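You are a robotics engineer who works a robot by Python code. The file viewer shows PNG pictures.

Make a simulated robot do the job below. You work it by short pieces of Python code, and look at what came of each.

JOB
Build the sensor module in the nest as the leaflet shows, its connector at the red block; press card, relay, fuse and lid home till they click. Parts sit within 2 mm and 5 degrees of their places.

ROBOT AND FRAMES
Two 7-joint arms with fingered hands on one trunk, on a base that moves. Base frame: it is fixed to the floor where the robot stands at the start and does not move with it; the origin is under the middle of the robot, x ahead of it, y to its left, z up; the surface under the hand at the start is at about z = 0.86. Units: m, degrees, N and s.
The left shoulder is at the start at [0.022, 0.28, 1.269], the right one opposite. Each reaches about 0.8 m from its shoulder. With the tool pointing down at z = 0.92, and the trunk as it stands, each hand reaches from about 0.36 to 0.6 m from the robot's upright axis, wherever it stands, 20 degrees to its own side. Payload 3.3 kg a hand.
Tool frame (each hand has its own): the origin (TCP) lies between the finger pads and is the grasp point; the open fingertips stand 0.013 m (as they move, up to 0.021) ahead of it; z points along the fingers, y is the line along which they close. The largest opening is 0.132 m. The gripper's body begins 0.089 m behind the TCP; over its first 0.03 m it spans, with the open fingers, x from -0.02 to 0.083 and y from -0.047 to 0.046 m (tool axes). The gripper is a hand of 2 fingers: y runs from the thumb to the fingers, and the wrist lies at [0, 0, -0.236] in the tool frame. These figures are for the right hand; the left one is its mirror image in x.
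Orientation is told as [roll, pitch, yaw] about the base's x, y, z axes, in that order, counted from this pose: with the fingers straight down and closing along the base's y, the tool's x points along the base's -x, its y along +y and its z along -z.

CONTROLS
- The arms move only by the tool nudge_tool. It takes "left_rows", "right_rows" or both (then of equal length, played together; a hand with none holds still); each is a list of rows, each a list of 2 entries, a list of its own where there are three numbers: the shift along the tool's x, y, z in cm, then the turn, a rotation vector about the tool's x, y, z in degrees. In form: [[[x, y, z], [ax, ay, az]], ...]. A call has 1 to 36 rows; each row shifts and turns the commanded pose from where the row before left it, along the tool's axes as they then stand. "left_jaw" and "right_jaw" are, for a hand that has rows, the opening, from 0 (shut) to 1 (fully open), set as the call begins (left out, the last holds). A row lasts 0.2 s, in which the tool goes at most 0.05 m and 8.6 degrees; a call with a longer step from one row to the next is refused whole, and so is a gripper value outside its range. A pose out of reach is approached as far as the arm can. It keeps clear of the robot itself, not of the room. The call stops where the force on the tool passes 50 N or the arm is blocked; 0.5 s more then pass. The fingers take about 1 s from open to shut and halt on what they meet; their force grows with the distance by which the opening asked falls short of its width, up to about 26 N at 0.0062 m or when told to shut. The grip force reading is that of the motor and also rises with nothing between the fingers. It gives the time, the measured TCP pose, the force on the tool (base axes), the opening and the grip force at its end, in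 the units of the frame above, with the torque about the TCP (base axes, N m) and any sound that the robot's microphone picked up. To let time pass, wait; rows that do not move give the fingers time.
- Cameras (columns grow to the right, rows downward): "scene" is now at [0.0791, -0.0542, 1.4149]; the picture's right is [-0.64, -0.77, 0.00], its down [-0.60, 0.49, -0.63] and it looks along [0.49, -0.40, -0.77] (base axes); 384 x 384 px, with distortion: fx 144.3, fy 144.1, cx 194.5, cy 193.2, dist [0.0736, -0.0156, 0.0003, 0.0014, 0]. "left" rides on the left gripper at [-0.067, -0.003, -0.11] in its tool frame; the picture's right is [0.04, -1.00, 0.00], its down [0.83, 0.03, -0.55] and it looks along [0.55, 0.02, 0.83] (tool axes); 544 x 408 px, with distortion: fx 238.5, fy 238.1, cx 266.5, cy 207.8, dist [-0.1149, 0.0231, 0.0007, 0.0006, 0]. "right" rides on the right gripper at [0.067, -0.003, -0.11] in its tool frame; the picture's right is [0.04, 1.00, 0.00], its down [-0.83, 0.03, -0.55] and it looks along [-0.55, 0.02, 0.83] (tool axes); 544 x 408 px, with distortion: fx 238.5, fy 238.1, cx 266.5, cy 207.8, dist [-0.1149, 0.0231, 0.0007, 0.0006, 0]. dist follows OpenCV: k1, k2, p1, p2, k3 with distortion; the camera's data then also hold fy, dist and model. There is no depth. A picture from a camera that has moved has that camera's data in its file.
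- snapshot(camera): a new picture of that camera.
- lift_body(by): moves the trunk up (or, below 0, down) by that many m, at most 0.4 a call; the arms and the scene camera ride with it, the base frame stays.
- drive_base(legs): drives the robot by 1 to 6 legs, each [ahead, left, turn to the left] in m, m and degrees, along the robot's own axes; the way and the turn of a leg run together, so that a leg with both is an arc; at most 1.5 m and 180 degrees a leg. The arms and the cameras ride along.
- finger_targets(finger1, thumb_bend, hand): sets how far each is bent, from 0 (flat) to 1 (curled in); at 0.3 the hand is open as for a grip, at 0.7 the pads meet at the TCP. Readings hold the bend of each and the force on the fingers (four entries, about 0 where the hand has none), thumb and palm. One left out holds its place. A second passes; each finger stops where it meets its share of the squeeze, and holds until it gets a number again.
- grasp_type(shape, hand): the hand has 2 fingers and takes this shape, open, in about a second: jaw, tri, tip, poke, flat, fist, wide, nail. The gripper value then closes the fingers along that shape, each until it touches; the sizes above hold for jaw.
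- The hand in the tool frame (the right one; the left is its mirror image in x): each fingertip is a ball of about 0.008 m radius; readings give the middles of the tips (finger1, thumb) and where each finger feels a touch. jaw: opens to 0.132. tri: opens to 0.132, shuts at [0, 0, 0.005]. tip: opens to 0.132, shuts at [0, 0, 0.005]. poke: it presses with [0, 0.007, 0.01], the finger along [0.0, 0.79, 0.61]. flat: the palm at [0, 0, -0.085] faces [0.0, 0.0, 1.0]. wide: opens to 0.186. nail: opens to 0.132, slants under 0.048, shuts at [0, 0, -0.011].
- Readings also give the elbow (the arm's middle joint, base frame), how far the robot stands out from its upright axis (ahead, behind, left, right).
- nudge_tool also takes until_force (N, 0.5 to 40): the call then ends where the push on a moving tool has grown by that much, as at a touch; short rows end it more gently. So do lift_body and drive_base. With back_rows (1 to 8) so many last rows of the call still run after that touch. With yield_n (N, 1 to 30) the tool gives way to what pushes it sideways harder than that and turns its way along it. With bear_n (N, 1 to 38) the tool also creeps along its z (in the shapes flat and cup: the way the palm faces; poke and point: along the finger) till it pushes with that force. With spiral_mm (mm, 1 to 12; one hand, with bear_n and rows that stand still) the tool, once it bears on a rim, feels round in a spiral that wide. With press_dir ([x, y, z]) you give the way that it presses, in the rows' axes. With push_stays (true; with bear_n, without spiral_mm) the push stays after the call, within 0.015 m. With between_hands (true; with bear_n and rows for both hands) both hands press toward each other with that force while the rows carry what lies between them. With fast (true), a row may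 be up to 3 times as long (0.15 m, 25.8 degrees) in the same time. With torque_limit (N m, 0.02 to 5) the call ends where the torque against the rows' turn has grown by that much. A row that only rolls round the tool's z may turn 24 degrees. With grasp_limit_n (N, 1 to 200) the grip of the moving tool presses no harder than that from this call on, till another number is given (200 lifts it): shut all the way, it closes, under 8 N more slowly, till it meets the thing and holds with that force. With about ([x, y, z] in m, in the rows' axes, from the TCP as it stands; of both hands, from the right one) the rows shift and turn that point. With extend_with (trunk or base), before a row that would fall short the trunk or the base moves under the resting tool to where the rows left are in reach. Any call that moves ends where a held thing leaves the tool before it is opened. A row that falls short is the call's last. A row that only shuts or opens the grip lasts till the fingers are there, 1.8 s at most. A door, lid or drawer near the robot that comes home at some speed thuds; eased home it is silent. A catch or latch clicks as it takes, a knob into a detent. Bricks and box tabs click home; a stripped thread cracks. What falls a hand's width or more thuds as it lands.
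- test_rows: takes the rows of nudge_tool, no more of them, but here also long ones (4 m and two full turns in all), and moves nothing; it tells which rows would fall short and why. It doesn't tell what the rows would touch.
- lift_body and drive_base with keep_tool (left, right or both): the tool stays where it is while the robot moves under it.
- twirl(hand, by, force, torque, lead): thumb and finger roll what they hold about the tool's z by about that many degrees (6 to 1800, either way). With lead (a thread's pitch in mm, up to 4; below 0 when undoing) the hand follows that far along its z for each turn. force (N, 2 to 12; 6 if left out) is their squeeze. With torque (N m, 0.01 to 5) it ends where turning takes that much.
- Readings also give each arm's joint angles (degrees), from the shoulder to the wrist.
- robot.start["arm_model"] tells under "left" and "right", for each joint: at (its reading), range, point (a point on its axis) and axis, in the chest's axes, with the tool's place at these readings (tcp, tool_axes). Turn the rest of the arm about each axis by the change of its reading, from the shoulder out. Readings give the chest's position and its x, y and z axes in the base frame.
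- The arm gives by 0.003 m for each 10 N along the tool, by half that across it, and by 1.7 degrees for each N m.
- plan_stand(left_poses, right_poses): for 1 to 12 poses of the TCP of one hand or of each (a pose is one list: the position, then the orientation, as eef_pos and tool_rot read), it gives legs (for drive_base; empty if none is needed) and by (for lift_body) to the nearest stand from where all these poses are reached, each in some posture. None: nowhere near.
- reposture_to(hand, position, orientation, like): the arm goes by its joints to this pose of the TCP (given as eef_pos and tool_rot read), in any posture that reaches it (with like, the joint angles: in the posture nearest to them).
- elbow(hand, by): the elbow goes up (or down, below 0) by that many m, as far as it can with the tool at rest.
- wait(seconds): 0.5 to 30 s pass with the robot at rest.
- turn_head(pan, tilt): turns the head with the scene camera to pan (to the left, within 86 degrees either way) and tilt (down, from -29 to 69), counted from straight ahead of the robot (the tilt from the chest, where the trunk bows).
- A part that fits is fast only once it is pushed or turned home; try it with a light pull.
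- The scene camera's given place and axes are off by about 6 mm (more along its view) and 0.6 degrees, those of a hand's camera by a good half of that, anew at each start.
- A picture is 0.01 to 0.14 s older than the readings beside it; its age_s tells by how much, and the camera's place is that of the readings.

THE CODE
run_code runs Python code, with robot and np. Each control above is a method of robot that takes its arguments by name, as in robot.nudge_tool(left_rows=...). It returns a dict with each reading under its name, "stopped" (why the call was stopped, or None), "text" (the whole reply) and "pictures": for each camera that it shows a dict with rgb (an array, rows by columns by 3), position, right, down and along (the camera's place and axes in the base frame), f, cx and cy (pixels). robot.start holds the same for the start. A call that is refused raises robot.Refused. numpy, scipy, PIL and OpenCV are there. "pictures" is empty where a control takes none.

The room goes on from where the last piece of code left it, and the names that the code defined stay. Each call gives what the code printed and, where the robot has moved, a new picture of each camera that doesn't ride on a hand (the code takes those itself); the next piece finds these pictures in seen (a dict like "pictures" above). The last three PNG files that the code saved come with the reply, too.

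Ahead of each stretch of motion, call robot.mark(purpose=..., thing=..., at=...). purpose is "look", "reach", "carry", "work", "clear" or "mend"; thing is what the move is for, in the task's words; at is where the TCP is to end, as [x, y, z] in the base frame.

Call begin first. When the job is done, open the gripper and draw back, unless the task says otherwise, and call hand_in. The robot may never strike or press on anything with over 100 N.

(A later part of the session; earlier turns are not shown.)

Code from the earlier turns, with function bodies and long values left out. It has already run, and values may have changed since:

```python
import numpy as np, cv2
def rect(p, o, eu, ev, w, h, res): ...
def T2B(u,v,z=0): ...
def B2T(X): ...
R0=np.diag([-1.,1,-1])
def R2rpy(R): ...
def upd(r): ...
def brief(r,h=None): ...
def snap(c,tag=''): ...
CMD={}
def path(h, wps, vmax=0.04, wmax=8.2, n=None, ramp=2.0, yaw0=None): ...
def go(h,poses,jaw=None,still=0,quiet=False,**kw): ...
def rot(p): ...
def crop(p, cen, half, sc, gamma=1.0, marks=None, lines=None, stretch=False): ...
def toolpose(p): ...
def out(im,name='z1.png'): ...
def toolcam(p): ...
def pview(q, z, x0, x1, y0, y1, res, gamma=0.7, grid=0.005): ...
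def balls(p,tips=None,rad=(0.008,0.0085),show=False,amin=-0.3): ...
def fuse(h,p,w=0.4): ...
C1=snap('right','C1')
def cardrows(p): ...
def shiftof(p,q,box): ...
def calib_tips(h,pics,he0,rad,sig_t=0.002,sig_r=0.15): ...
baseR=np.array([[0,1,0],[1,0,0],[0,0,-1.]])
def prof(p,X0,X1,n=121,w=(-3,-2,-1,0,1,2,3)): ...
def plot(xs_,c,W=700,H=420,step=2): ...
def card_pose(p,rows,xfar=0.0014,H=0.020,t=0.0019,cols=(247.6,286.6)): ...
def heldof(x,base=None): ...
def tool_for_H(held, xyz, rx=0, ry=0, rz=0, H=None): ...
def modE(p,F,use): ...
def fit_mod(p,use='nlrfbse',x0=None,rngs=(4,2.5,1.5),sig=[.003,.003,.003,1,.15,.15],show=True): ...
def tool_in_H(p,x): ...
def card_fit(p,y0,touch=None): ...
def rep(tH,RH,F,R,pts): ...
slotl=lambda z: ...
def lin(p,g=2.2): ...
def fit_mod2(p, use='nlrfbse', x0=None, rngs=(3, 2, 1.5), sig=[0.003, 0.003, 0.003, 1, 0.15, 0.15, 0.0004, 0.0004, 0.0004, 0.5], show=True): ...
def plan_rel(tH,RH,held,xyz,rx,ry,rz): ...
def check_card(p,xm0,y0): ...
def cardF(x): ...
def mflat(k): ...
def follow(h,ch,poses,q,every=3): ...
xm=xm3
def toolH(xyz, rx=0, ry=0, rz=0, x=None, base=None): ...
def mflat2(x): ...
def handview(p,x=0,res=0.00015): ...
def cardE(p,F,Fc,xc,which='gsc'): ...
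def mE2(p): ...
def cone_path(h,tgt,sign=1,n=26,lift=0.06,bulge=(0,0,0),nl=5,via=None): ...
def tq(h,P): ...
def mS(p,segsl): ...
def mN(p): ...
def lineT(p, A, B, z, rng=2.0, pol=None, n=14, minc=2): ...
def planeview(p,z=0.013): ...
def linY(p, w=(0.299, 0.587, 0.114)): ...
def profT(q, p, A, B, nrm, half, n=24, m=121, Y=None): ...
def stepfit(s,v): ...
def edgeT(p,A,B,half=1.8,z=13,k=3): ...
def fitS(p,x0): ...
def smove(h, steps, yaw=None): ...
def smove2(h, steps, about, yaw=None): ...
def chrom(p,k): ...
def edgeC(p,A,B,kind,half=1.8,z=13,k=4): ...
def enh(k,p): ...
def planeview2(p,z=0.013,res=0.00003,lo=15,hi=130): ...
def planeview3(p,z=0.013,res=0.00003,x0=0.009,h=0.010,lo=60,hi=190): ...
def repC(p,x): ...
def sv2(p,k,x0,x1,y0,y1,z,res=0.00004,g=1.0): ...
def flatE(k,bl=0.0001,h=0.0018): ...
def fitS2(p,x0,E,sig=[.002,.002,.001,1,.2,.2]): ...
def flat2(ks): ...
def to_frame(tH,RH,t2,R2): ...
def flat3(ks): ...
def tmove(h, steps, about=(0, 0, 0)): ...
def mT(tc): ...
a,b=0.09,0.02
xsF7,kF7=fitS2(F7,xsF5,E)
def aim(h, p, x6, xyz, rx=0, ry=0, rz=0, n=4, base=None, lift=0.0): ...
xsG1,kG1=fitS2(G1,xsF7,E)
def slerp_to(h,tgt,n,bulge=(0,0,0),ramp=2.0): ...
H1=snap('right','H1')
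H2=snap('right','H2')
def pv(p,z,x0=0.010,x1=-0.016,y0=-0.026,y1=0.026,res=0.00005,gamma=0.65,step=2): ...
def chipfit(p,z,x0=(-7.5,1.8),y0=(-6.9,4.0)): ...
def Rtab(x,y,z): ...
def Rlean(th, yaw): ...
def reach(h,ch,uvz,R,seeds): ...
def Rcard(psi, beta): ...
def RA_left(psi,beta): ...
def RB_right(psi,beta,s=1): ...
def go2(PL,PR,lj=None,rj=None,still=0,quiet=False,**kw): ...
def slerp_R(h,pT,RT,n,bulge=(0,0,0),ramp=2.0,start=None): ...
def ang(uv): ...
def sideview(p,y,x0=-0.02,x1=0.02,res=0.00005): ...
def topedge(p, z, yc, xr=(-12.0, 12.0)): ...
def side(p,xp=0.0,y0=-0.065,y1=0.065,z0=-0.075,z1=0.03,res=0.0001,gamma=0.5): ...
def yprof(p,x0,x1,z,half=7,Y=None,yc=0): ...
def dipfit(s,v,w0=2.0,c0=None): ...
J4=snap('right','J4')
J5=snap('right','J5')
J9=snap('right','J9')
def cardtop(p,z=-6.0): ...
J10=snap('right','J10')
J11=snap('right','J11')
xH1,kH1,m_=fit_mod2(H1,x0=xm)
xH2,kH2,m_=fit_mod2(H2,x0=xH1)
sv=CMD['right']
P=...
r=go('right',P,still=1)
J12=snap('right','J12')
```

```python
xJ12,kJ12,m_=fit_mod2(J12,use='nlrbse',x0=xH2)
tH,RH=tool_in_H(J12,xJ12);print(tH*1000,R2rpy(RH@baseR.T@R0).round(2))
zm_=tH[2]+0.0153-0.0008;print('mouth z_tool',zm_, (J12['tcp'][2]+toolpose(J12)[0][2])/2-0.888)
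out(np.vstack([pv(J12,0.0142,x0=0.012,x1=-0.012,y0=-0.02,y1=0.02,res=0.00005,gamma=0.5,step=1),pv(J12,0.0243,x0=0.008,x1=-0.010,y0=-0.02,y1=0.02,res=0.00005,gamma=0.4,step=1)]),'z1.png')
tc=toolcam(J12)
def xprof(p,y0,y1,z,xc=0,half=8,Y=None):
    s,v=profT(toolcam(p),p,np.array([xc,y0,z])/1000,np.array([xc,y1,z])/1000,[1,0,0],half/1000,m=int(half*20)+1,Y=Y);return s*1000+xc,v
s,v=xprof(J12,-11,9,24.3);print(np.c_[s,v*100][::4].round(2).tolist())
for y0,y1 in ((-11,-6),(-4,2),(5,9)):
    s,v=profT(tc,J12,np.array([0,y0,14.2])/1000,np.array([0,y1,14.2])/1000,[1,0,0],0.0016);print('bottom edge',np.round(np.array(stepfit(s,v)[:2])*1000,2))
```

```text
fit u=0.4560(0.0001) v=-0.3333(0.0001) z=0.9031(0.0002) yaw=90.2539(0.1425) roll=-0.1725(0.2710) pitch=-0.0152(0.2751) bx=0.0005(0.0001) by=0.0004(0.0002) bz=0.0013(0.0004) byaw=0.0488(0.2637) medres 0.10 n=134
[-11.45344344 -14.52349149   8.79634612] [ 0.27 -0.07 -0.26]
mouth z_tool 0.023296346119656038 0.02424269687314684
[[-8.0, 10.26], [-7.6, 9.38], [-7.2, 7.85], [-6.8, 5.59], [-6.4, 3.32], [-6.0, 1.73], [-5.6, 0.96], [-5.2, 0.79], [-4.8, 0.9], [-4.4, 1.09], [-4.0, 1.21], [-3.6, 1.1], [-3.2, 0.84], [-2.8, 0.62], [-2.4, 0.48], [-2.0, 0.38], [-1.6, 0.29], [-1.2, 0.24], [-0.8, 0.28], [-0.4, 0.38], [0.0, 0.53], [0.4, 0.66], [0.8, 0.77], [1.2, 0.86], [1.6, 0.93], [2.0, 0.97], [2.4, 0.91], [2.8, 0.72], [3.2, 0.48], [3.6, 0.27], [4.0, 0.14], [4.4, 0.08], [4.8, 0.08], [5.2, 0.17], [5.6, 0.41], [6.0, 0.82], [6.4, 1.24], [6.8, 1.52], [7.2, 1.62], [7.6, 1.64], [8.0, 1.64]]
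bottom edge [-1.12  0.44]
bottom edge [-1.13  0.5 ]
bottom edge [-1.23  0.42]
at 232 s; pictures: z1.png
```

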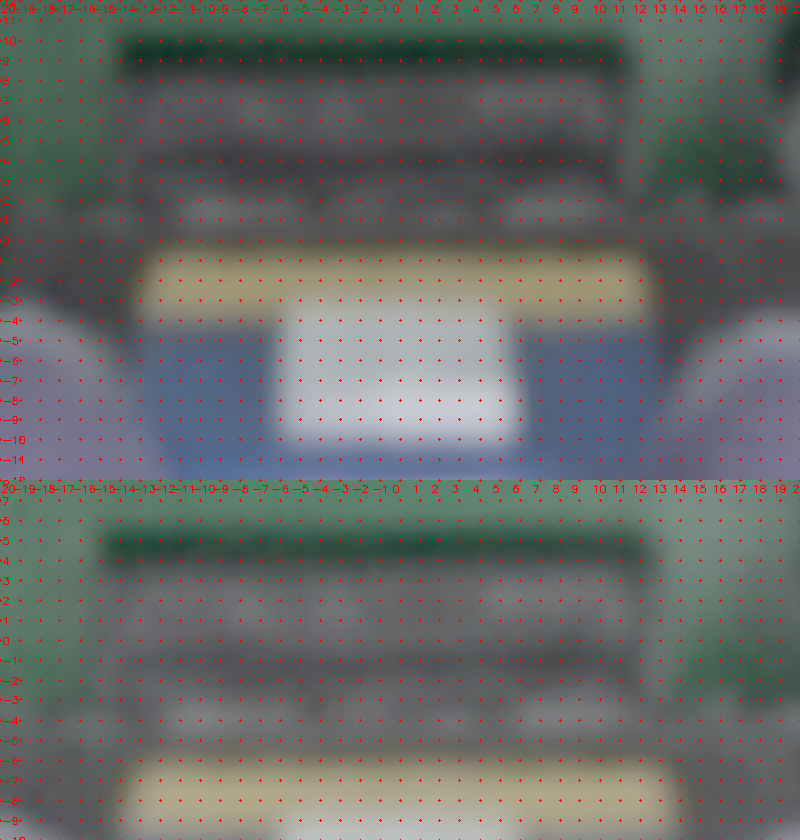

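```python
r=go('right',tmove('right',[[1.1,-0.8,3.5],[1.5,-1.0,7.3]]),still=1);print(r['right_fingertips'],r['right_finger forces'])
J13=snap('right','J13');print(cardtop(J13))
xJ13,kJ13,m_=fit_mod2(J13,use='nlrbse',x0=xJ12)
tH,RH=tool_in_H(J13,xJ13);print(tH*1000)
zm_=tH[2]+0.0153;print('mouth z_tool',zm_, (J13['tcp'][2]+toolpose(J13)[0][2])/2-0.888)
out(pv(J13,0.0168,x0=0.010,x1=-0.012,y0=-0.02,y1=0.02,res=0.00004,gamma=0.45,step=1),'z1.png')
s,v=xprof(J13,-11,9,16.8);print(np.c_[s,v*100][::4].round(2).tolist())
tc=toolcam(J13)
for y0,y1 in ((-11,-6),(-4,2),(5,9)):
    s,v=profT(tc,J13,np.array([-1,y0,14.2])/1000,np.array([-1,y1,14.2])/1000,[1,0,0],0.0016);print('bottom edge',np.round(np.array(stepfit(s,v)[:2])*1000,2)-[1,0])
```

```text
t=232.6 stop=None
 right T[ 0.4697 -0.3464  0.9052] rpy[0.1 0.2 0. ] F[-0.1  0.5 -0.2] M[ 0.01 -0.02  0.04] w=0.0179 g=1.8 q=[ 108.   26. -115.   94.  -71.   13.   73.]
  right_touch: [[-0.0007, 0.0114, -0.004], [-0.0006, -0.0129, -0.0039]]
  right joints allow a turn about the tool's z of: [100.0, -250.0]
  cmd [ 0.4691 -0.3458  0.9047  0.      0.      0.    ]
[[0.0004, 0.0171, -0.0109], [-0.0001, -0.0188, -0.0111]] [0.9, 0.1, 0.0, 0.1, 0.8, 0.0]
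[ 2.82 -5.25  3.95]
fit u=0.4562(0.0001) v=-0.3326(0.0001) z=0.9027(0.0002) yaw=90.3513(0.1483) roll=-0.1989(0.2775) pitch=-0.0699(0.2131) bx=0.0005(0.0001) by=0.0004(0.0002) bz=0.0010(0.0003) byaw=0.0771(0.2573) medres 0.08 n=138
[-11.92575495 -12.95598772   1.94709365]
mouth z_tool 0.017247093650096294 0.01693391680723466
[[-8.0, 15.69], [-7.6, 14.81], [-7.2, 14.51], [-6.8, 14.55], [-6.4, 14.82], [-6.0, 15.29], [-5.6, 15.69], [-5.2, 15.62], [-4.8, 14.84], [-4.4, 13.53], [-4.0, 12.23], [-3.6, 11.0], [-3.2, 9.32], [-2.8, 6.68], [-2.4, 3.72], [-2.0, 1.57], [-1.6, 0.61], [-1.2, 0.44], [-0.8, 0.52], [-0.4, 0.6], [0.0, 0.63], [0.4, 0.65], [0.8, 0.66], [1.2, 0.63], [1.6, 0.54], [2.0, 0.39], [2.4, 0.24], [2.8, 0.15], [3.2, 0.11], [3.6, 0.11], [4.0, 0.15], [4.4, 0.3], [4.8, 0.61], [5.2, 1.01], [5.6, 1.36], [6.0, 1.56], [6.4, 1.64], [6.8, 1.7], [7.2, 1.77], [7.6, 1.85], [8.0, 1.96]]
bottom edge [-1.23  0.55]
bottom edge [-1.41  0.72]
bottom edge [-1.32  0.5 ]
at 233 s; pictures: scene, z1.png
```

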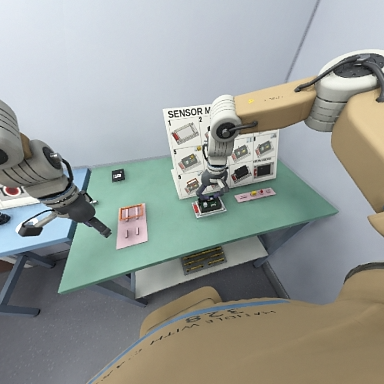

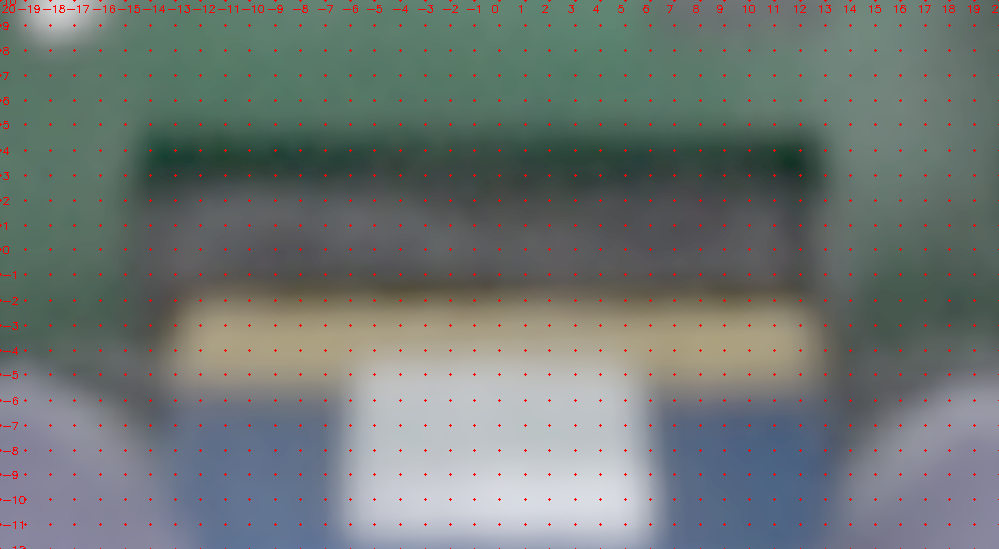

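```python
r=go('right',tmove('right',[[0.7,-0.5,1.0],[0.7,-0.5,2.5],[0.7,-0.5,4.0]]),still=2);print(r['right_fingertips'],r['right_finger forces'])
J14=snap('right','J14');print(cardtop(J14))
xJ14,kJ14,m_=fit_mod2(J14,use='nlrbse',x0=xJ13)
tH,RH=tool_in_H(J14,xJ14);print(tH*1000)
out(np.vstack([pv(J14,0.0132,x0=0.008,x1=-0.012,y0=-0.02,y1=0.02,res=0.00004,gamma=0.45,step=1),pv(J13,0.0132,x0=0.008,x1=-0.012,y0=-0.02,y1=0.02,res=0.00004,gamma=0.45,step=1)]),'z1.png')
tc=toolcam(J14)
for y0,y1 in ((-11,-6),(-4,2),(5,9)):
    s,v=profT(tc,J14,np.array([-1,y0,14.2])/1000,np.array([-1,y1,14.2])/1000,[1,0,0],0.0016);print('bottom edge',np.round(np.array(stepfit(s,v)[:2])*1000,2)-[1,0])
```

```text
t=233.7 stop=None
 right T[ 0.4706 -0.3469  0.9001] rpy[-0.   0.1 -0. ] F[-0.3  0.4  0.4] M[-0.   -0.03 -0.01] w=0.0179 g=2.2 q=[ 107.   27. -115.   94.  -71.   12.   72.]
  left_mean force: [0.2, -0.15, 0.15]
  right_mean force: [0.43, -0.04, 0.06]
  right_touch: [[-0.0007, 0.0105, -0.0041], [0.0005, -0.0161, -0.0039]]
  right joints allow a turn about the tool's z of: [100.0, -250.0]
  cmd [ 0.4684 -0.3463  0.9007  0.      0.      0.    ]
[[0.0004, 0.0171, -0.0109], [-0.0001, -0.0188, -0.0111]] [0.9, 0.0, 0.0, 0.0, 1.2, 0.1]
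[ 2.86 -5.23  4.02]
fit u=0.4571(0.0001) v=-0.3335(0.0001) z=0.9030(0.0002) yaw=90.2114(0.1394) roll=-0.1824(0.2668) pitch=0.1042(0.2620) bx=-0.0001(0.0001) by=0.0002(0.0002) bz=0.0008(0.0003) byaw=0.0357(0.2514) medres 0.10 n=133
[-13.2489497  -13.00941355  -2.53312862]
bottom edge [-0.79  0.66]
bottom edge [-1.82  1.98]
bottom edge [-0.77  0.57]
at 234 s; pictures: scene, z1.png
```

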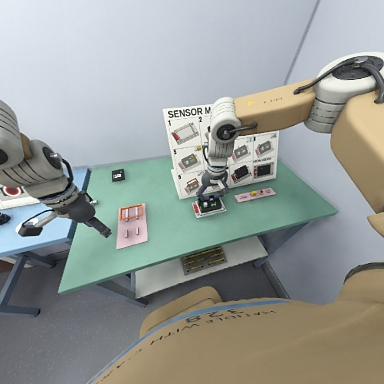

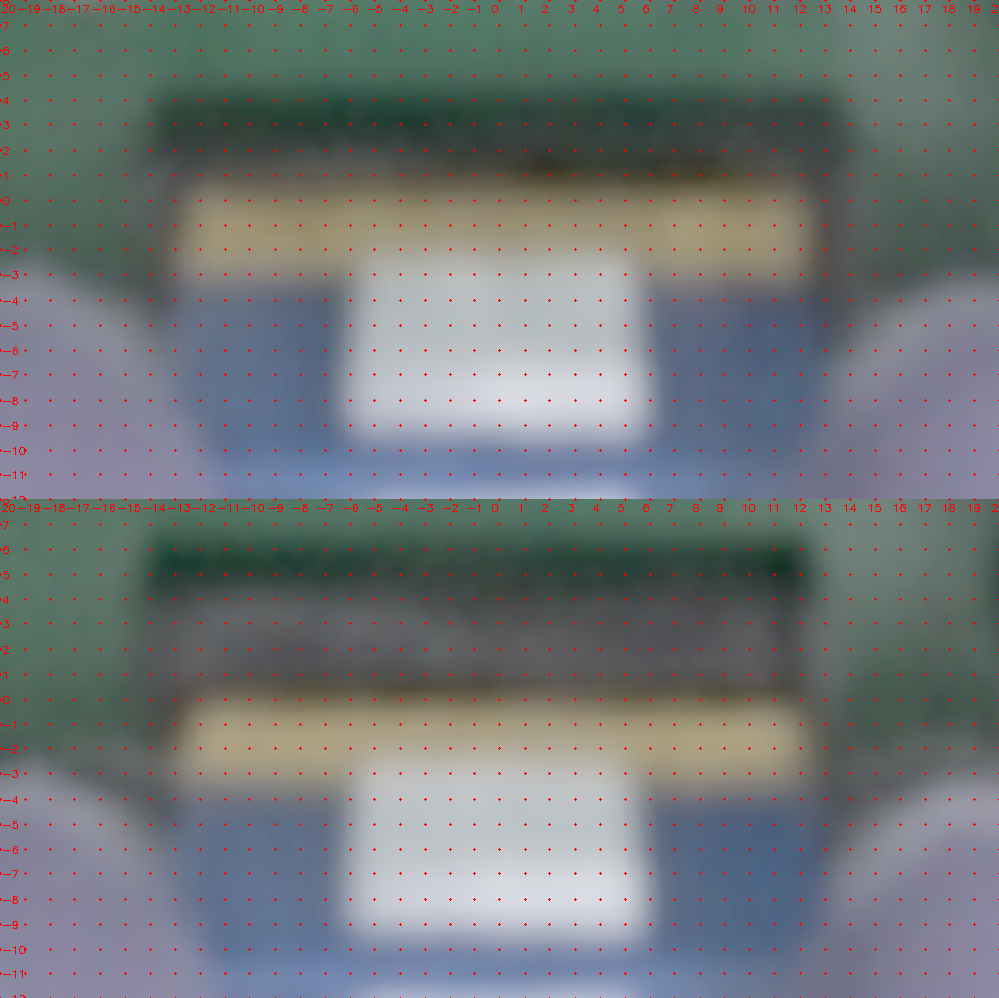

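```python
robot.mark(purpose='clear',thing='card',at=T2B(0.470,-0.346,0.915).tolist())
r=go('right',tmove('right',[[0,0,0],[0,0,-0.5],[0,0,-4],[0,0,-13]]),jaw=0.185,grasp_limit_n=9);print(r['right_fingertips'],r['right_finger forces'])
J15=snap('right','J15')
xJ15,kJ15,m_=fit_mod2(J15,use='nlrbse',x0=xJ14)
print(tool_in_H(J15,xJ15)[0]*1000)
out(crop(J15,(272,195),(70,55),8,gamma=0.55)[0],'z1.png')
```

```text
t=235.6 stop=None
 right T[ 0.4694 -0.3469  0.9137] rpy[-0.   0.1 -0. ] F[0.4 0.1 0.2] M[ 0.01 -0.02  0.01] w=0.0241 g=0.0 q=[ 110.   27. -116.   96.  -71.   15.   73.]
  right joints allow a turn about the tool's z of: [100.0, -250.0]
  cmd [ 0.4684 -0.3463  0.9137  0.      0.      0.    ]
[[0.0003, 0.0202, -0.0114], [0.0006, -0.021, -0.0101]] [0.0, 0.1, 0.0, 0.0, 0.0, 0.0]
fit u=0.4563(0.0001) v=-0.3329(0.0001) z=0.9021(0.0002) yaw=90.1724(0.1509) roll=-0.2302(0.2815) pitch=-0.0862(0.2866) bx=-0.0001(0.0001) by=0.0002(0.0002) bz=0.0011(0.0004) byaw=0.0324(0.2758) medres 0.11 n=133
[-13.20285087 -12.39510461  11.18656043]
at 236 s; pictures: scene, z1.png
```

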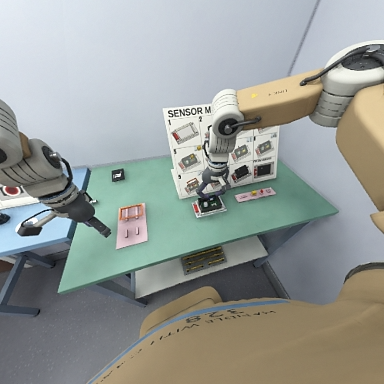

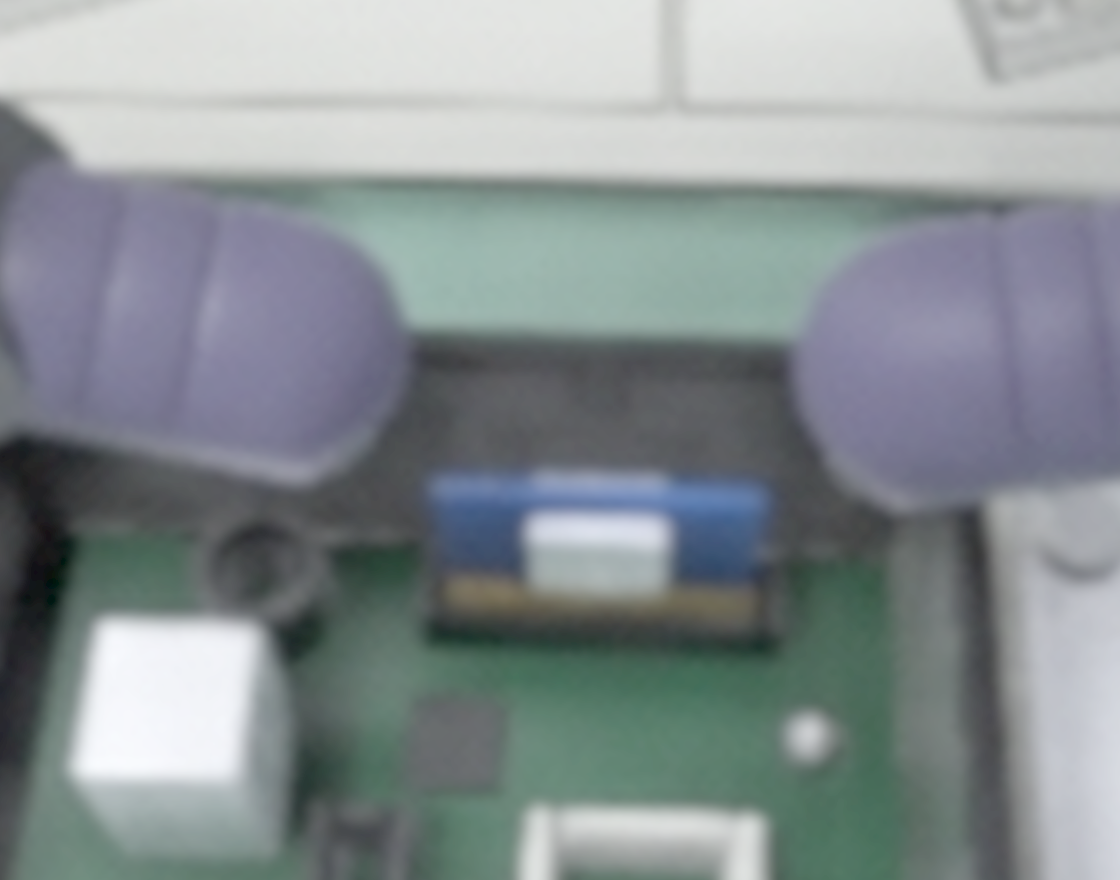

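```python
def vview(k,y,x0,x1,z0,z1,res=0.00004,gamma=0.55,step=1):
    # vertical plane y=const of the part frame: +x to the left, z up
    im=rect(k,[x1,y,z1],[-1,0,0],[0,0,-1],x1-x0,z1-z0,res);im=(255*(im/255.)**gamma).astype(np.uint8).copy()
    xs=np.arange(np.ceil(x0*1000/step),np.floor(x1*1000/step)+1)*step;zs=np.arange(np.ceil(z0*1000/step),np.floor(z1*1000/step)+1)*step
    for x in xs:
        if x%2==0: cv2.putText(im,'%d'%x,(int((x1-x/1000)/res)-8,12),0,0.35,(255,0,0),1)
        for z in zs: cv2.drawMarker(im,(int((x1-x/1000)/res),int((z1-z/1000)/res)),(255,0,0),cv2.MARKER_CROSS,3,1)
    for z in zs: cv2.putText(im,'%d'%z,(2,int((z1-z/1000)/res)+4),0,0.35,(255,0,0),1)
    return im
out(np.hstack([vview(kJ15,-0.0133,-0.029,0.003,-0.026,0.010,res=0.00005),vview(kJ14,-0.0133,-0.029,0.003,-0.026,0.010,res=0.00005)]),'z1.png')
```

```text
at 236 s; pictures: z1.png
```

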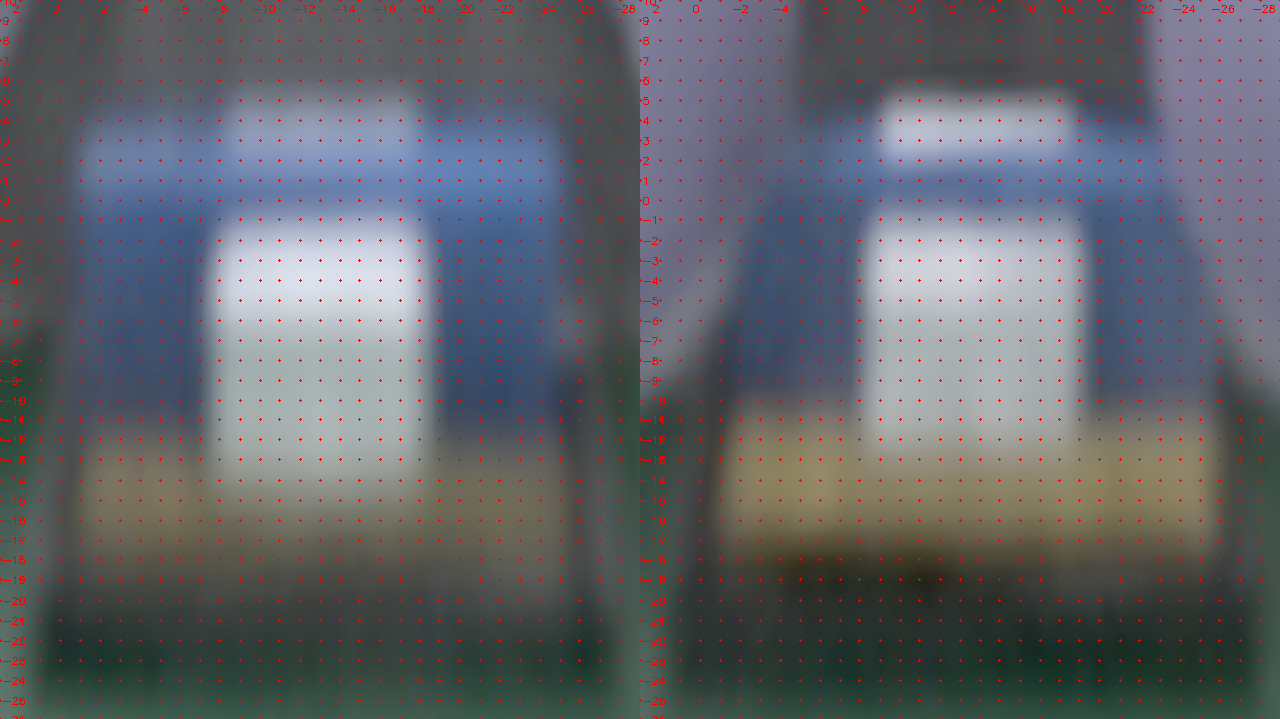

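```python
P=aim('right',J15,xJ15,[-11.3,-14.2,-1.0],n=4)
robot.mark(purpose='work',thing='card',at=P[-1][0].tolist())
r=go('right',[P[0]]*1+P,jaw=0.02,still=0);print(r['right_fingertips'])
J16=snap('right','J16');xJ16,kJ16,m_=fit_mod2(J16,use='nlrbse',x0=xJ15);print(tool_in_H(J16,xJ16)[0]*1000)
out(crop(J16,(272,195),(70,55),8,gamma=0.55)[0],'z1.png')
```

```text
t=237.1 stop=None
 right T[ 0.4703 -0.3446  0.9006] rpy[-0.1 -0.2  0.1] F[-0.4  0.8  0.6] M[-0.02  0.03 -0.04] w=0.0028 g=0.1 q=[ 108.   26. -116.   95.  -70.   13.   74.]
  right joints allow a turn about the tool's z of: [100.0, -250.0]
  cmd [ 0.4703 -0.3444  0.9015  0.0775 -0.2611  0.2385]
[[0.0, 0.0048, -0.0138], [0.0005, -0.0086, -0.013]]
fit u=0.4558(0.0001) v=-0.3341(0.0001) z=0.9035(0.0001) yaw=90.2472(0.1381) roll=-0.1934(0.2694) pitch=-0.0790(0.2056) bx=0.0001(0.0001) by=0.0001(0.0002) bz=0.0006(0.0003) byaw=0.1640(0.2453) medres 0.09 n=138
[ -9.67272866 -13.39500657  -1.61618603]
at 237 s; pictures: scene, z1.png
```

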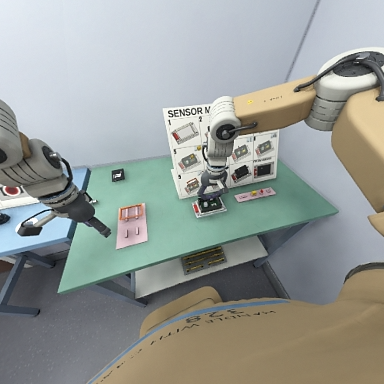

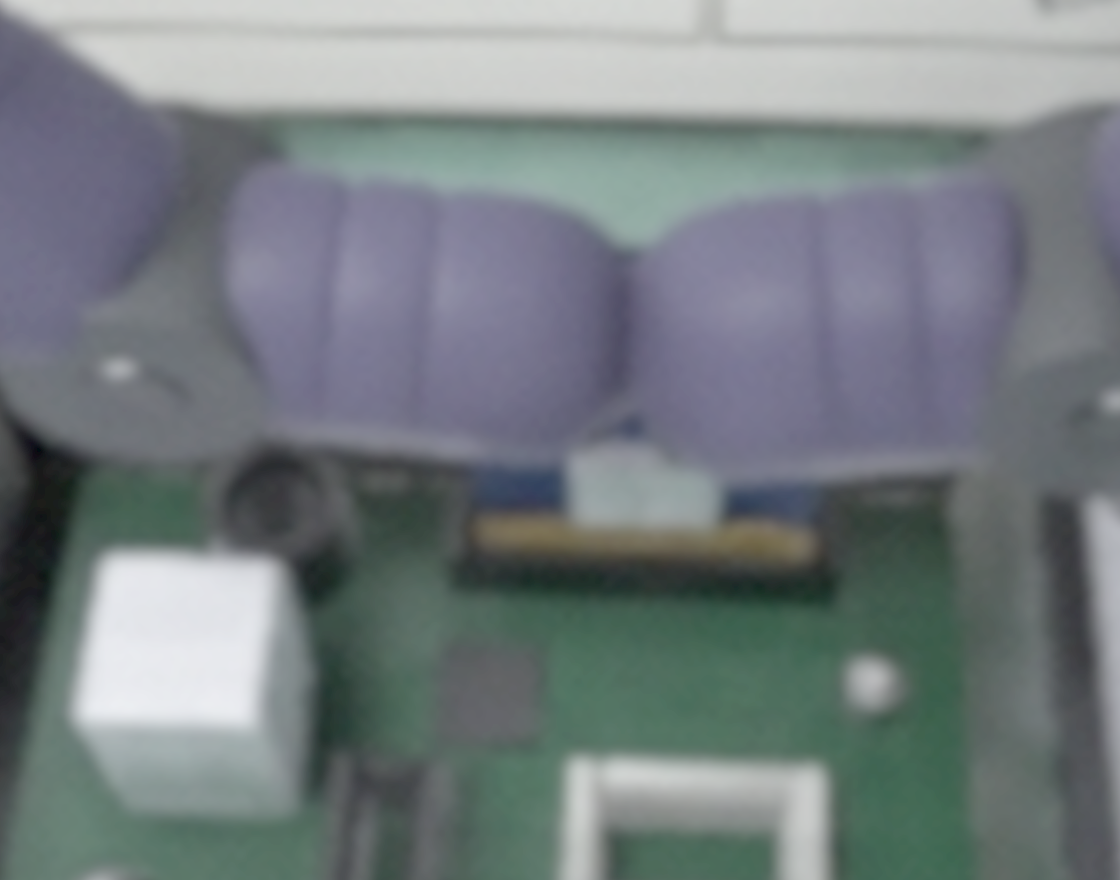

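```python
r=go('right',tmove('right',[[-0.8,-0.6,1.0]]),quiet=True)
r=go('right',[],still=4,bear_n=3);print(r['right_fingertips'],r['right_finger forces'])
J17=snap('right','J17');xJ17,kJ17,m_=fit_mod2(J17,use='nlrbse',x0=xJ16);print(tool_in_H(J17,xJ17)[0]*1000)
out(np.hstack([vview(kJ16,-0.0133,-0.029,0.003,-0.026,0.004,res=0.00005),vview(kJ17,-0.0133,-0.029,0.003,-0.026,0.004,res=0.00005)]),'z1.png')
```

```text
t=238.7 stop=None
 right T[ 0.4705 -0.345   0.8993] rpy[-0.1 -0.2  0.1] F[-0.3  0.   0.1] M[-0.01  0.02 -0.01] w=0.0033 g=0.0 q=[ 108.   26. -117.   94.  -70.   13.   73.]
  left_mean force: [-0.07, -0.23, 0.03]
  right_mean force: [-0.36, 0.1, 1.1]
  right_touch: [[0.0005, 0.0092, -0.0027], [0.0006, -0.0099, -0.0031]]
  right joints allow a turn about the tool's z of: [100.0, -250.0]
  heard: snap
  cmd [ 0.4705 -0.345   0.8993 -0.1    -0.2     0.1   ]
[[0.0, 0.0084, -0.011], [0.0003, -0.01, -0.0114]] [0.7, 0.0, 0.0, 0.0, 0.9, 0.0]
fit u=0.4557(0.0001) v=-0.3342(0.0001) z=0.9030(0.0001) yaw=90.1982(0.1377) roll=-0.0843(0.3097) pitch=-0.0056(0.2120) bx=0.0004(0.0001) by=0.0003(0.0002) bz=0.0006(0.0003) byaw=0.1034(0.2430) medres 0.10 n=144
[ -9.83226973 -14.36852575  -4.96845549]
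at 239 s; pictures: scene, z1.png
```

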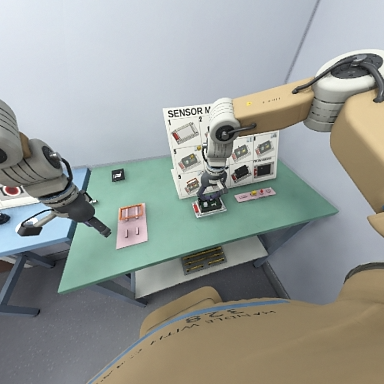

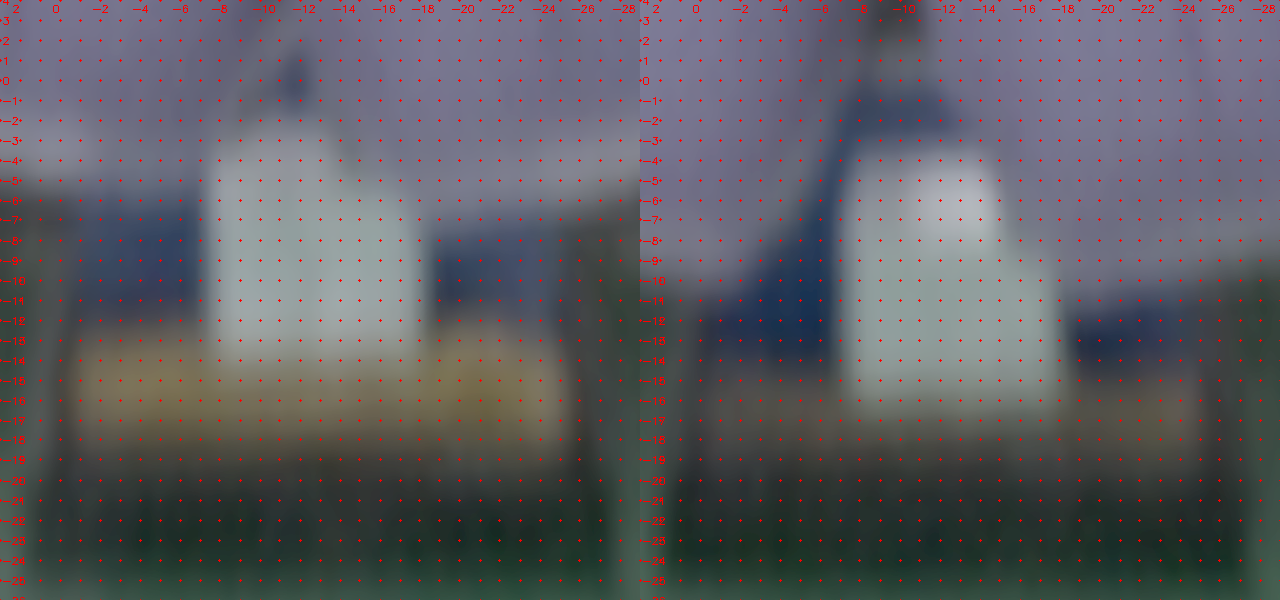

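```python
r=go('right',[],still=4,bear_n=8);print(r['right_fingertips'],r['right_finger forces'])
J18=snap('right','J18');xJ18,kJ18,m_=fit_mod2(J18,use='nlrbse',x0=xJ17);print(tool_in_H(J18,xJ18)[0]*1000)
fuse('right',J18,w=0.4)
P=tmove('right',[[0,0,-6],[0,0,-16]])
robot.mark(purpose='clear',thing='card',at=P[-1][0].tolist())
r=go('right',P,quiet=True)
J19=snap('right','J19');xJ19,kJ19,m_=fit_mod2(J19,use='nlrbse',x0=xJ17);print(tool_in_H(J19,xJ19)[0]*1000)
out(np.hstack([vview(kJ19,-0.0133,-0.029,0.003,-0.026,0.006,res=0.00005),vview(kJ15,-0.0133,-0.029,0.003,-0.026,0.006,res=0.00005)]),'z1.png')
out(crop(J19,(272,205),(70,55),8,gamma=0.55)[0],'z2.png')
```

```text
t=239.9 stop=None
 right T[ 0.4718 -0.343   0.8981] rpy[-0.  -0.4 -0.1] F[-2.  -0.  10.9] M[ 0.02  0.01 -0.04] w=0.0039 g=0.1 q=[ 108.   26. -117.   94.  -69.   12.   73.]
  left_mean force: [-0.32, -0.14, 0.18]
  right_mean force: [-0.99, 0.67, 6.14]
  right_touch: [[0.0001, 0.0079, -0.0042], [-0.0005, -0.0086, -0.0042]]
  right joints allow a turn about the tool's z of: [100.0, -250.0]
  cmd [ 0.4718 -0.343   0.8981 -0.     -0.4    -0.1   ]
[[0.0, 0.0084, -0.011], [0.0003, -0.01, -0.0114]] [4.4, 0.0, 0.0, 0.1, 5.7, 0.1]
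fit u=0.4571(0.0001) v=-0.3336(0.0001) z=0.9029(0.0001) yaw=90.2722(0.1278) roll=-0.0069(0.2797) pitch=0.0338(0.2042) bx=0.0004(0.0001) by=0.0002(0.0002) bz=0.0006(0.0003) byaw=0.0510(0.2378) medres 0.09 n=145
[ -9.88077542 -14.58932412  -5.46681192]
  act [0.4718, -0.3431, 0.8979, -0.0467, -0.3755, -0.0784] diff [-0.0, -0.1, -0.2, -0.0, 0.0, 0.0]
fit u=0.4568(0.0001) v=-0.3346(0.0001) z=0.9026(0.0002) yaw=90.1807(0.1543) roll=-0.1169(0.2810) pitch=0.0002(0.2239) bx=0.0005(0.0001) by=0.0001(0.0002) bz=0.0006(0.0004) byaw=0.1715(0.2713) medres 0.14 n=134
[-10.1970006  -13.54705644   7.51170258]
at 241 s; pictures: scene, z1.png, z2.png
```

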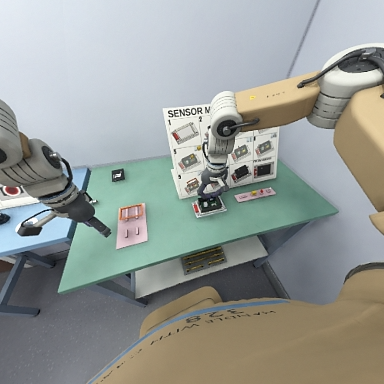

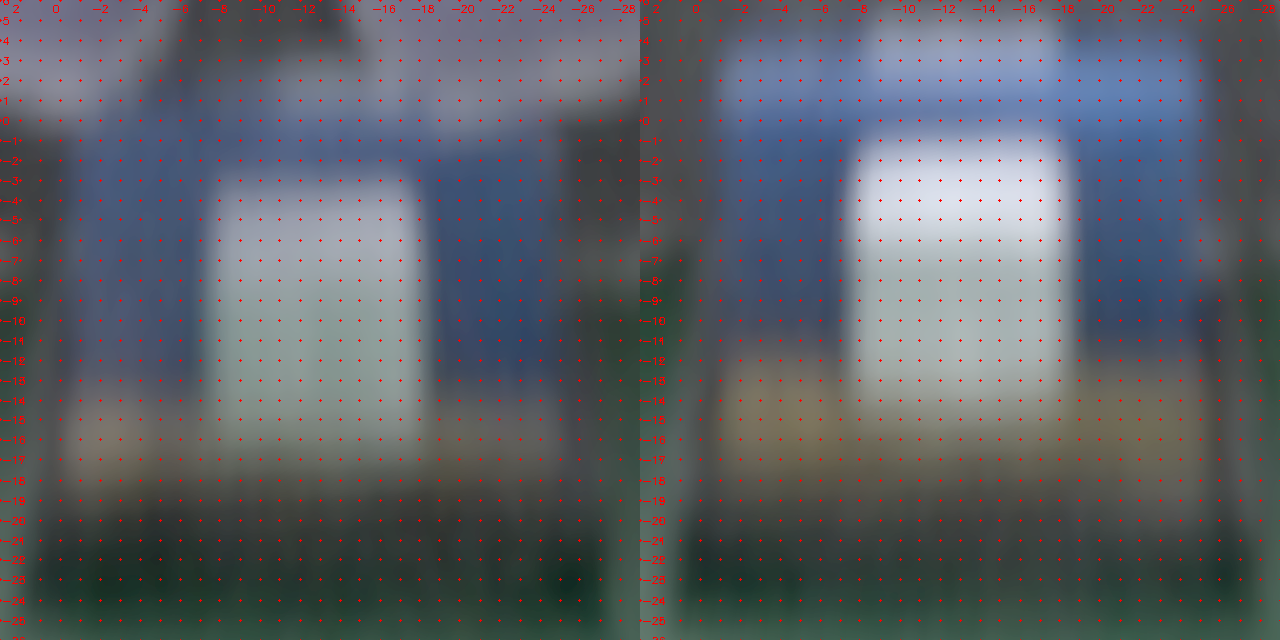

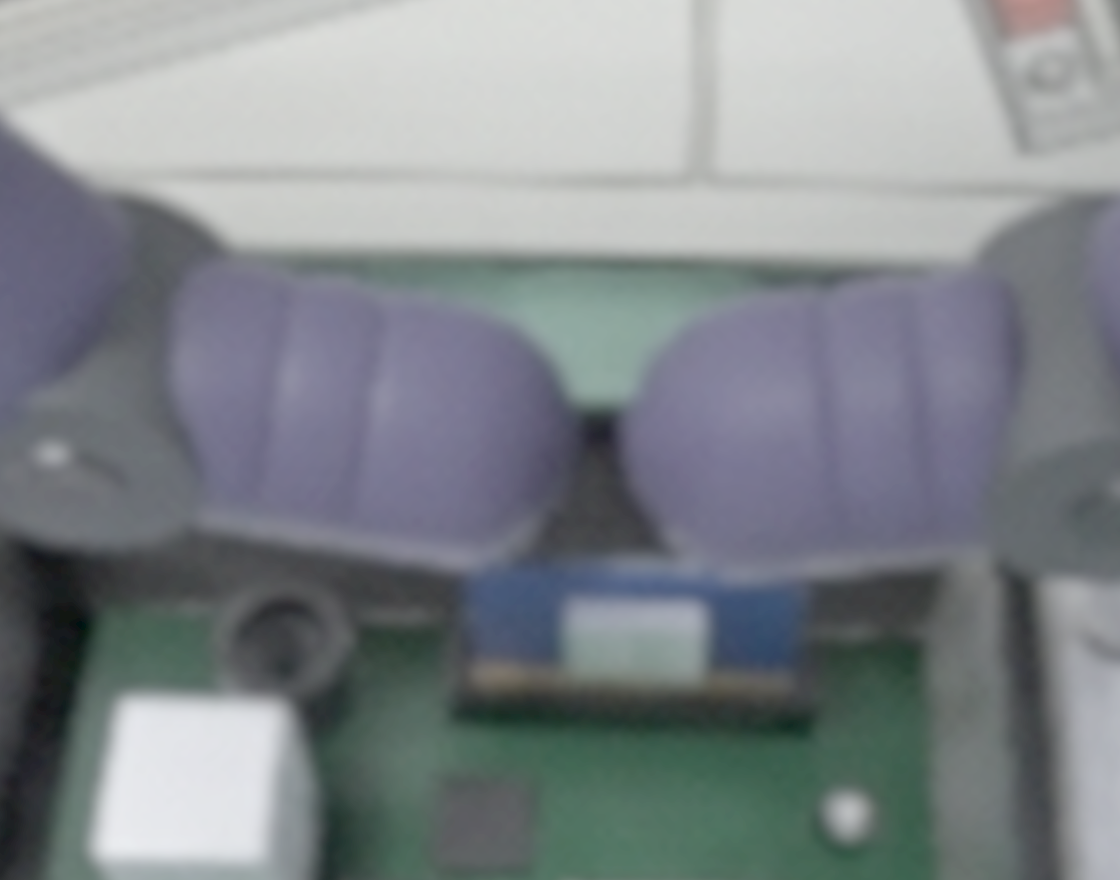

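```python
E=[([a,b,0],[-0.05,b,0]),([a,b,0],[a,-0.012,0]),([0.08,-b,0],[-0.05,-b,0])]
xsC1,kC1=fitS2(C1,xsF7,E)
E=[([a,b,0],[-0.03,b,0]),([a,b,0],[a,0.0,0]),([0.07,-b,0],[0.05,-b,0])]
xsJ5,kJ5=fitS2(J5,xsF7,E)
ims=[pview(k,0.021,-0.072,0.026,-0.012,0.020,0.0001,gamma=0.8,grid=0.002) for k in (kC1,kF7,kG1)]
out(np.vstack(ims),'z1.png')
out(cv2.resize(rot(J4)[0:230,170:370],None,fx=4.5,fy=4.5,interpolation=cv2.INTER_CUBIC),'z2.png')
out(cv2.resize(rot(J4)[200:408,170:370],None,fx=4.5,fy=4.5,interpolation=cv2.INTER_CUBIC),'z2.png')
```

```text
fit u=0.4663(0.0003) v=-0.5531(0.0002) z=0.8651(0.0009) yaw=90.1601(0.1650) r=-0.0125(0.3861) p=0.0665(0.3864) medres 0.06 n=90
fit u=0.4669(0.0003) v=-0.5535(0.0002) z=0.8665(0.0008) yaw=90.1798(0.1724) r=-0.0586(0.4081) p=-0.0804(0.4149) medres 0.09 n=60
at 241 s; pictures: z1.png, z2.png
```

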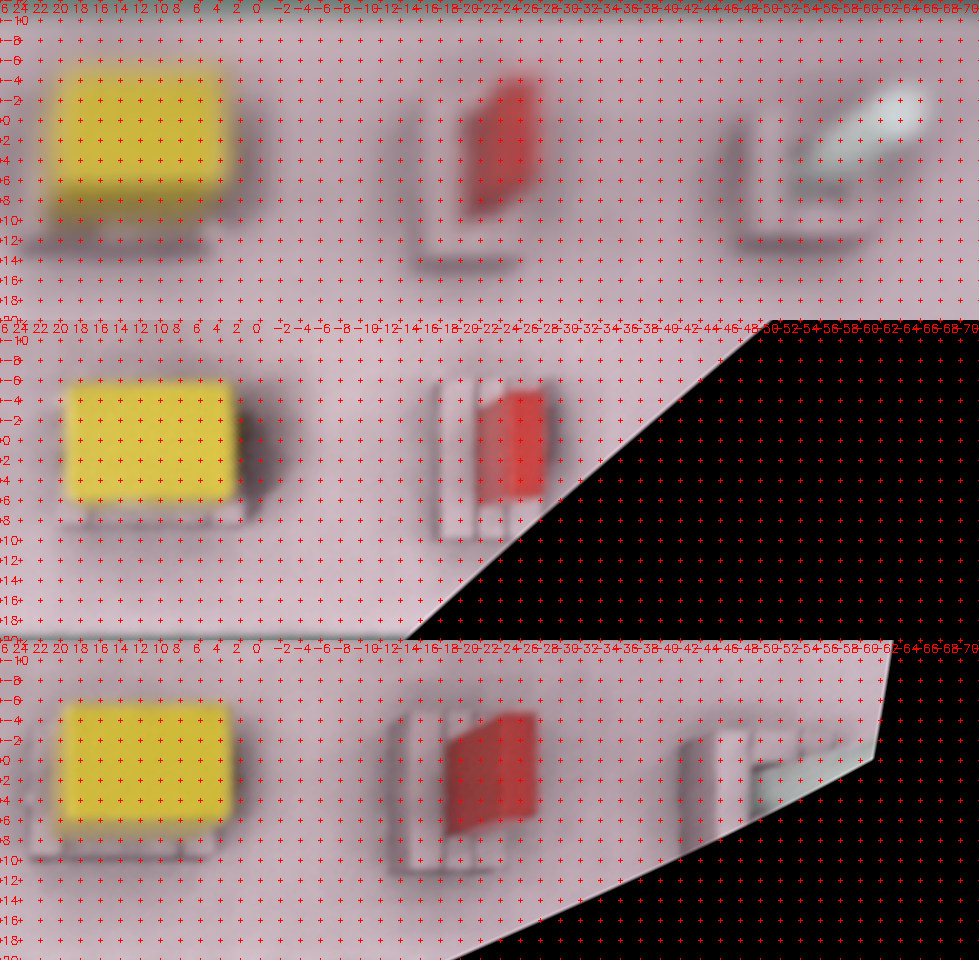

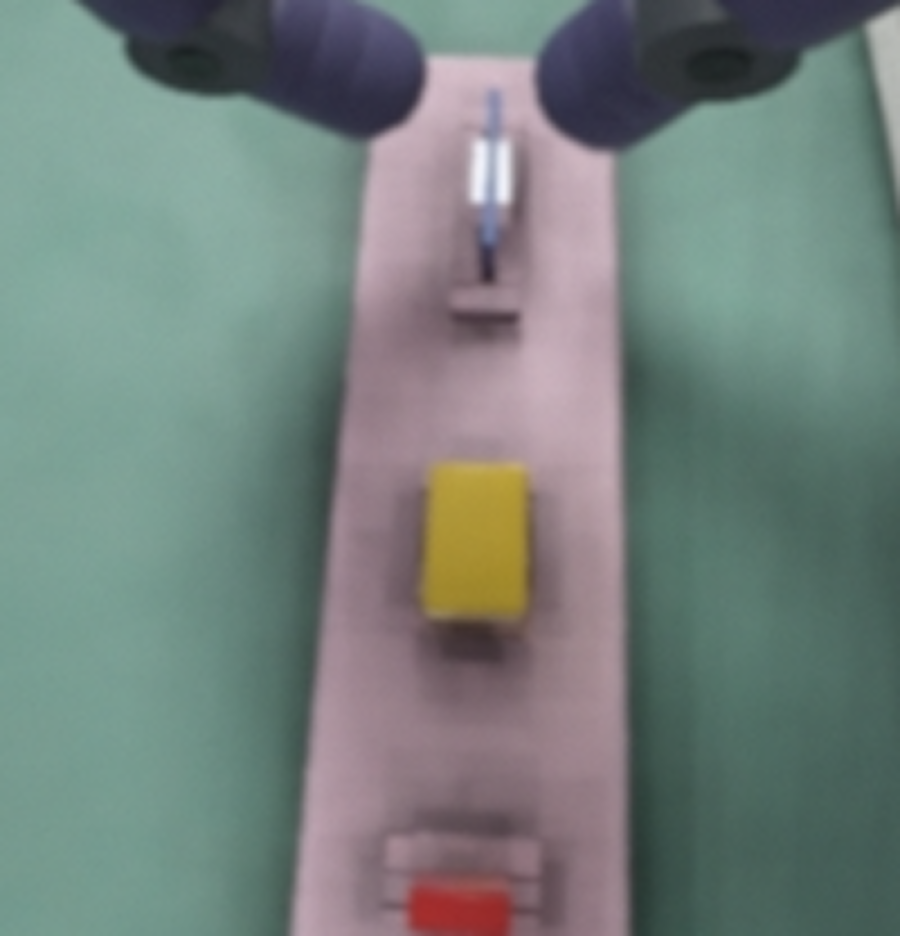

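```python
fuse('right',J19,w=0.4)
P=path('right',[[0.470,-0.38,0.922,0],[0.467,-0.50,0.912,0],[0.4665,-0.5417,0.888,0]],vmax=0.036)
print(len(P),tq('right',P))
robot.mark(purpose='reach',thing='relay',at=T2B(0.4665,-0.5417,0.881).tolist())
r=go('right',P,jaw=0.13,still=1);print(r['right_fingertips'])
K1=snap('right','K1');o=balls(K1)
E=[([0.07,b,0],[-0.06,b,0]),([a,b,0],[a,0.0,0]),([-a,b,0],[-a,0.005,0])]
xsK1,kK1=fitS2(K1,xsJ5,E);tS,RS=tool_in_H(K1,xsK1);print(tS*1000)
zt=tS[2]-0.0213;print(zt,(toolpose(K1)[0][2]+K1['tcp'][2])/2-0.887)
out(pv(K1,zt,x0=0.018,x1=-0.010),'z1.png')
```

```text
act [0.4708, -0.3441, 0.9119, -0.0224, -0.3329, -0.0214] diff [-0.9, -1.0, -2.0, 0.0, 0.0, 0.1]
8 every row is in reach
t=243.3 stop=None
 right T[ 0.4674 -0.5404  0.885 ] rpy[0.1 0.2 0. ] F[ 0.5  0.7 -0.6] M[ 0.   -0.01 -0.01] w=0.0150 g=0.0 q=[ 112.   53. -127.   92.  -70.   12.   43.]
  right joints allow a turn about the tool's z of: [130.0, -220.0]
  cmd [ 0.4665 -0.5417  0.888   0.      0.      0.    ]
[[-0.0007, 0.0168, -0.0103], [-0.0003, -0.017, -0.0107]]
K1 balls y,z,r [[16.6, -9.4, 8.1], [-17.1, -9.7, 8.5]] read [[16.8, -10.3], [-17.0, -10.7]]
fit u=0.4673(0.0001) v=-0.5539(0.0004) z=0.8673(0.0002) yaw=90.2066(0.1633) r=-0.0620(0.4051) p=-0.0045(0.3945) medres 0.08 n=58
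[12.73209512  0.29429245 19.41770781]
-0.0018822921911726617 -0.0011488698770971695
at 243 s; pictures: scene, z1.png
```

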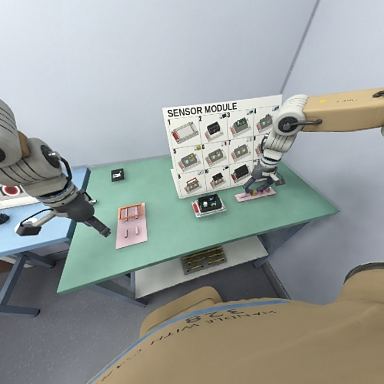

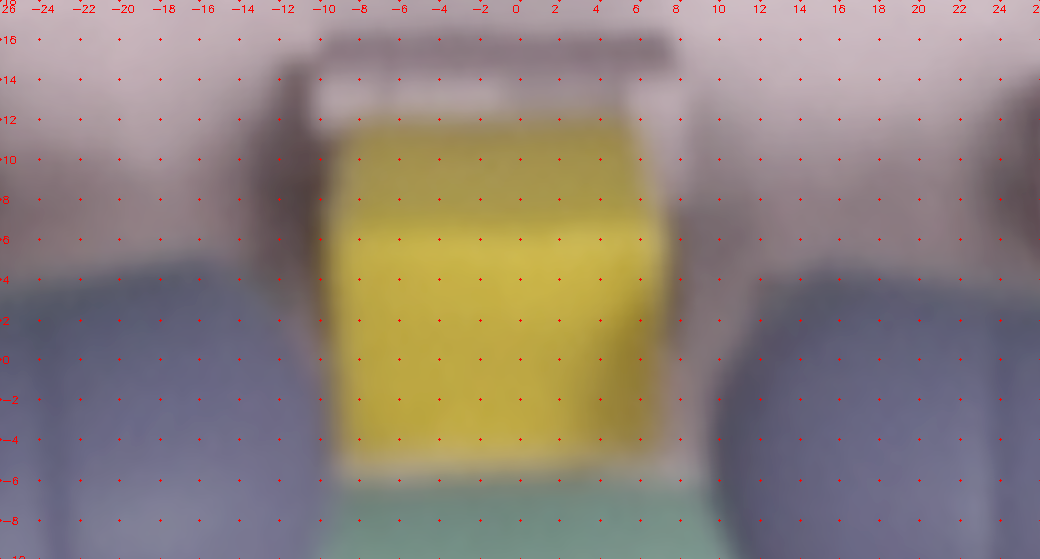

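```python
r=go('right',tmove('right',[[0.4,-0.8,2],[0.5,-0.9,3.9]]),quiet=True)
r=go('right',[],jaw=0.0,still=6,grasp_limit_n=2.0);print(r['right_fingertips'],r['right_finger forces'])
K2=snap('right','K2');o=balls(K2)
out(pv(K2,-0.0056,x0=0.018,x1=-0.010),'z1.png')
```

```text
t=245.8 stop=None
 right T[ 0.4661 -0.5426  0.884 ] rpy[0.1 0.2 0. ] F[-0.2  0.3 -0.1] M[0.01 0.   0.02] w=0.0110 g=2.1 q=[ 112.   53. -127.   92.  -70.   12.   42.]
  left_mean force: [-0.26, 0.08, -0.01]
  right_mean force: [-0.17, -0.12, 0.26]
  right_touch: [[-0.0009, 0.0087, -0.0043], [-0.0003, -0.0088, -0.0036]]
  right joints allow a turn about the tool's z of: [130.0, -220.0]
  cmd [ 0.466  -0.5426  0.8841  0.      0.      0.    ]
[[-0.0001, 0.0129, -0.0106], [-0.0001, -0.0137, -0.0114]] [1.8, 0.0, 0.0, 0.0, 1.5, 0.1]
K2 balls y,z,r [[13.4, -9.7, 7.9], [-14.8, -10.0, 8.7]] read [[12.9, -10.6], [-13.7, -11.4]]
at 246 s; pictures: scene, z1.png
```

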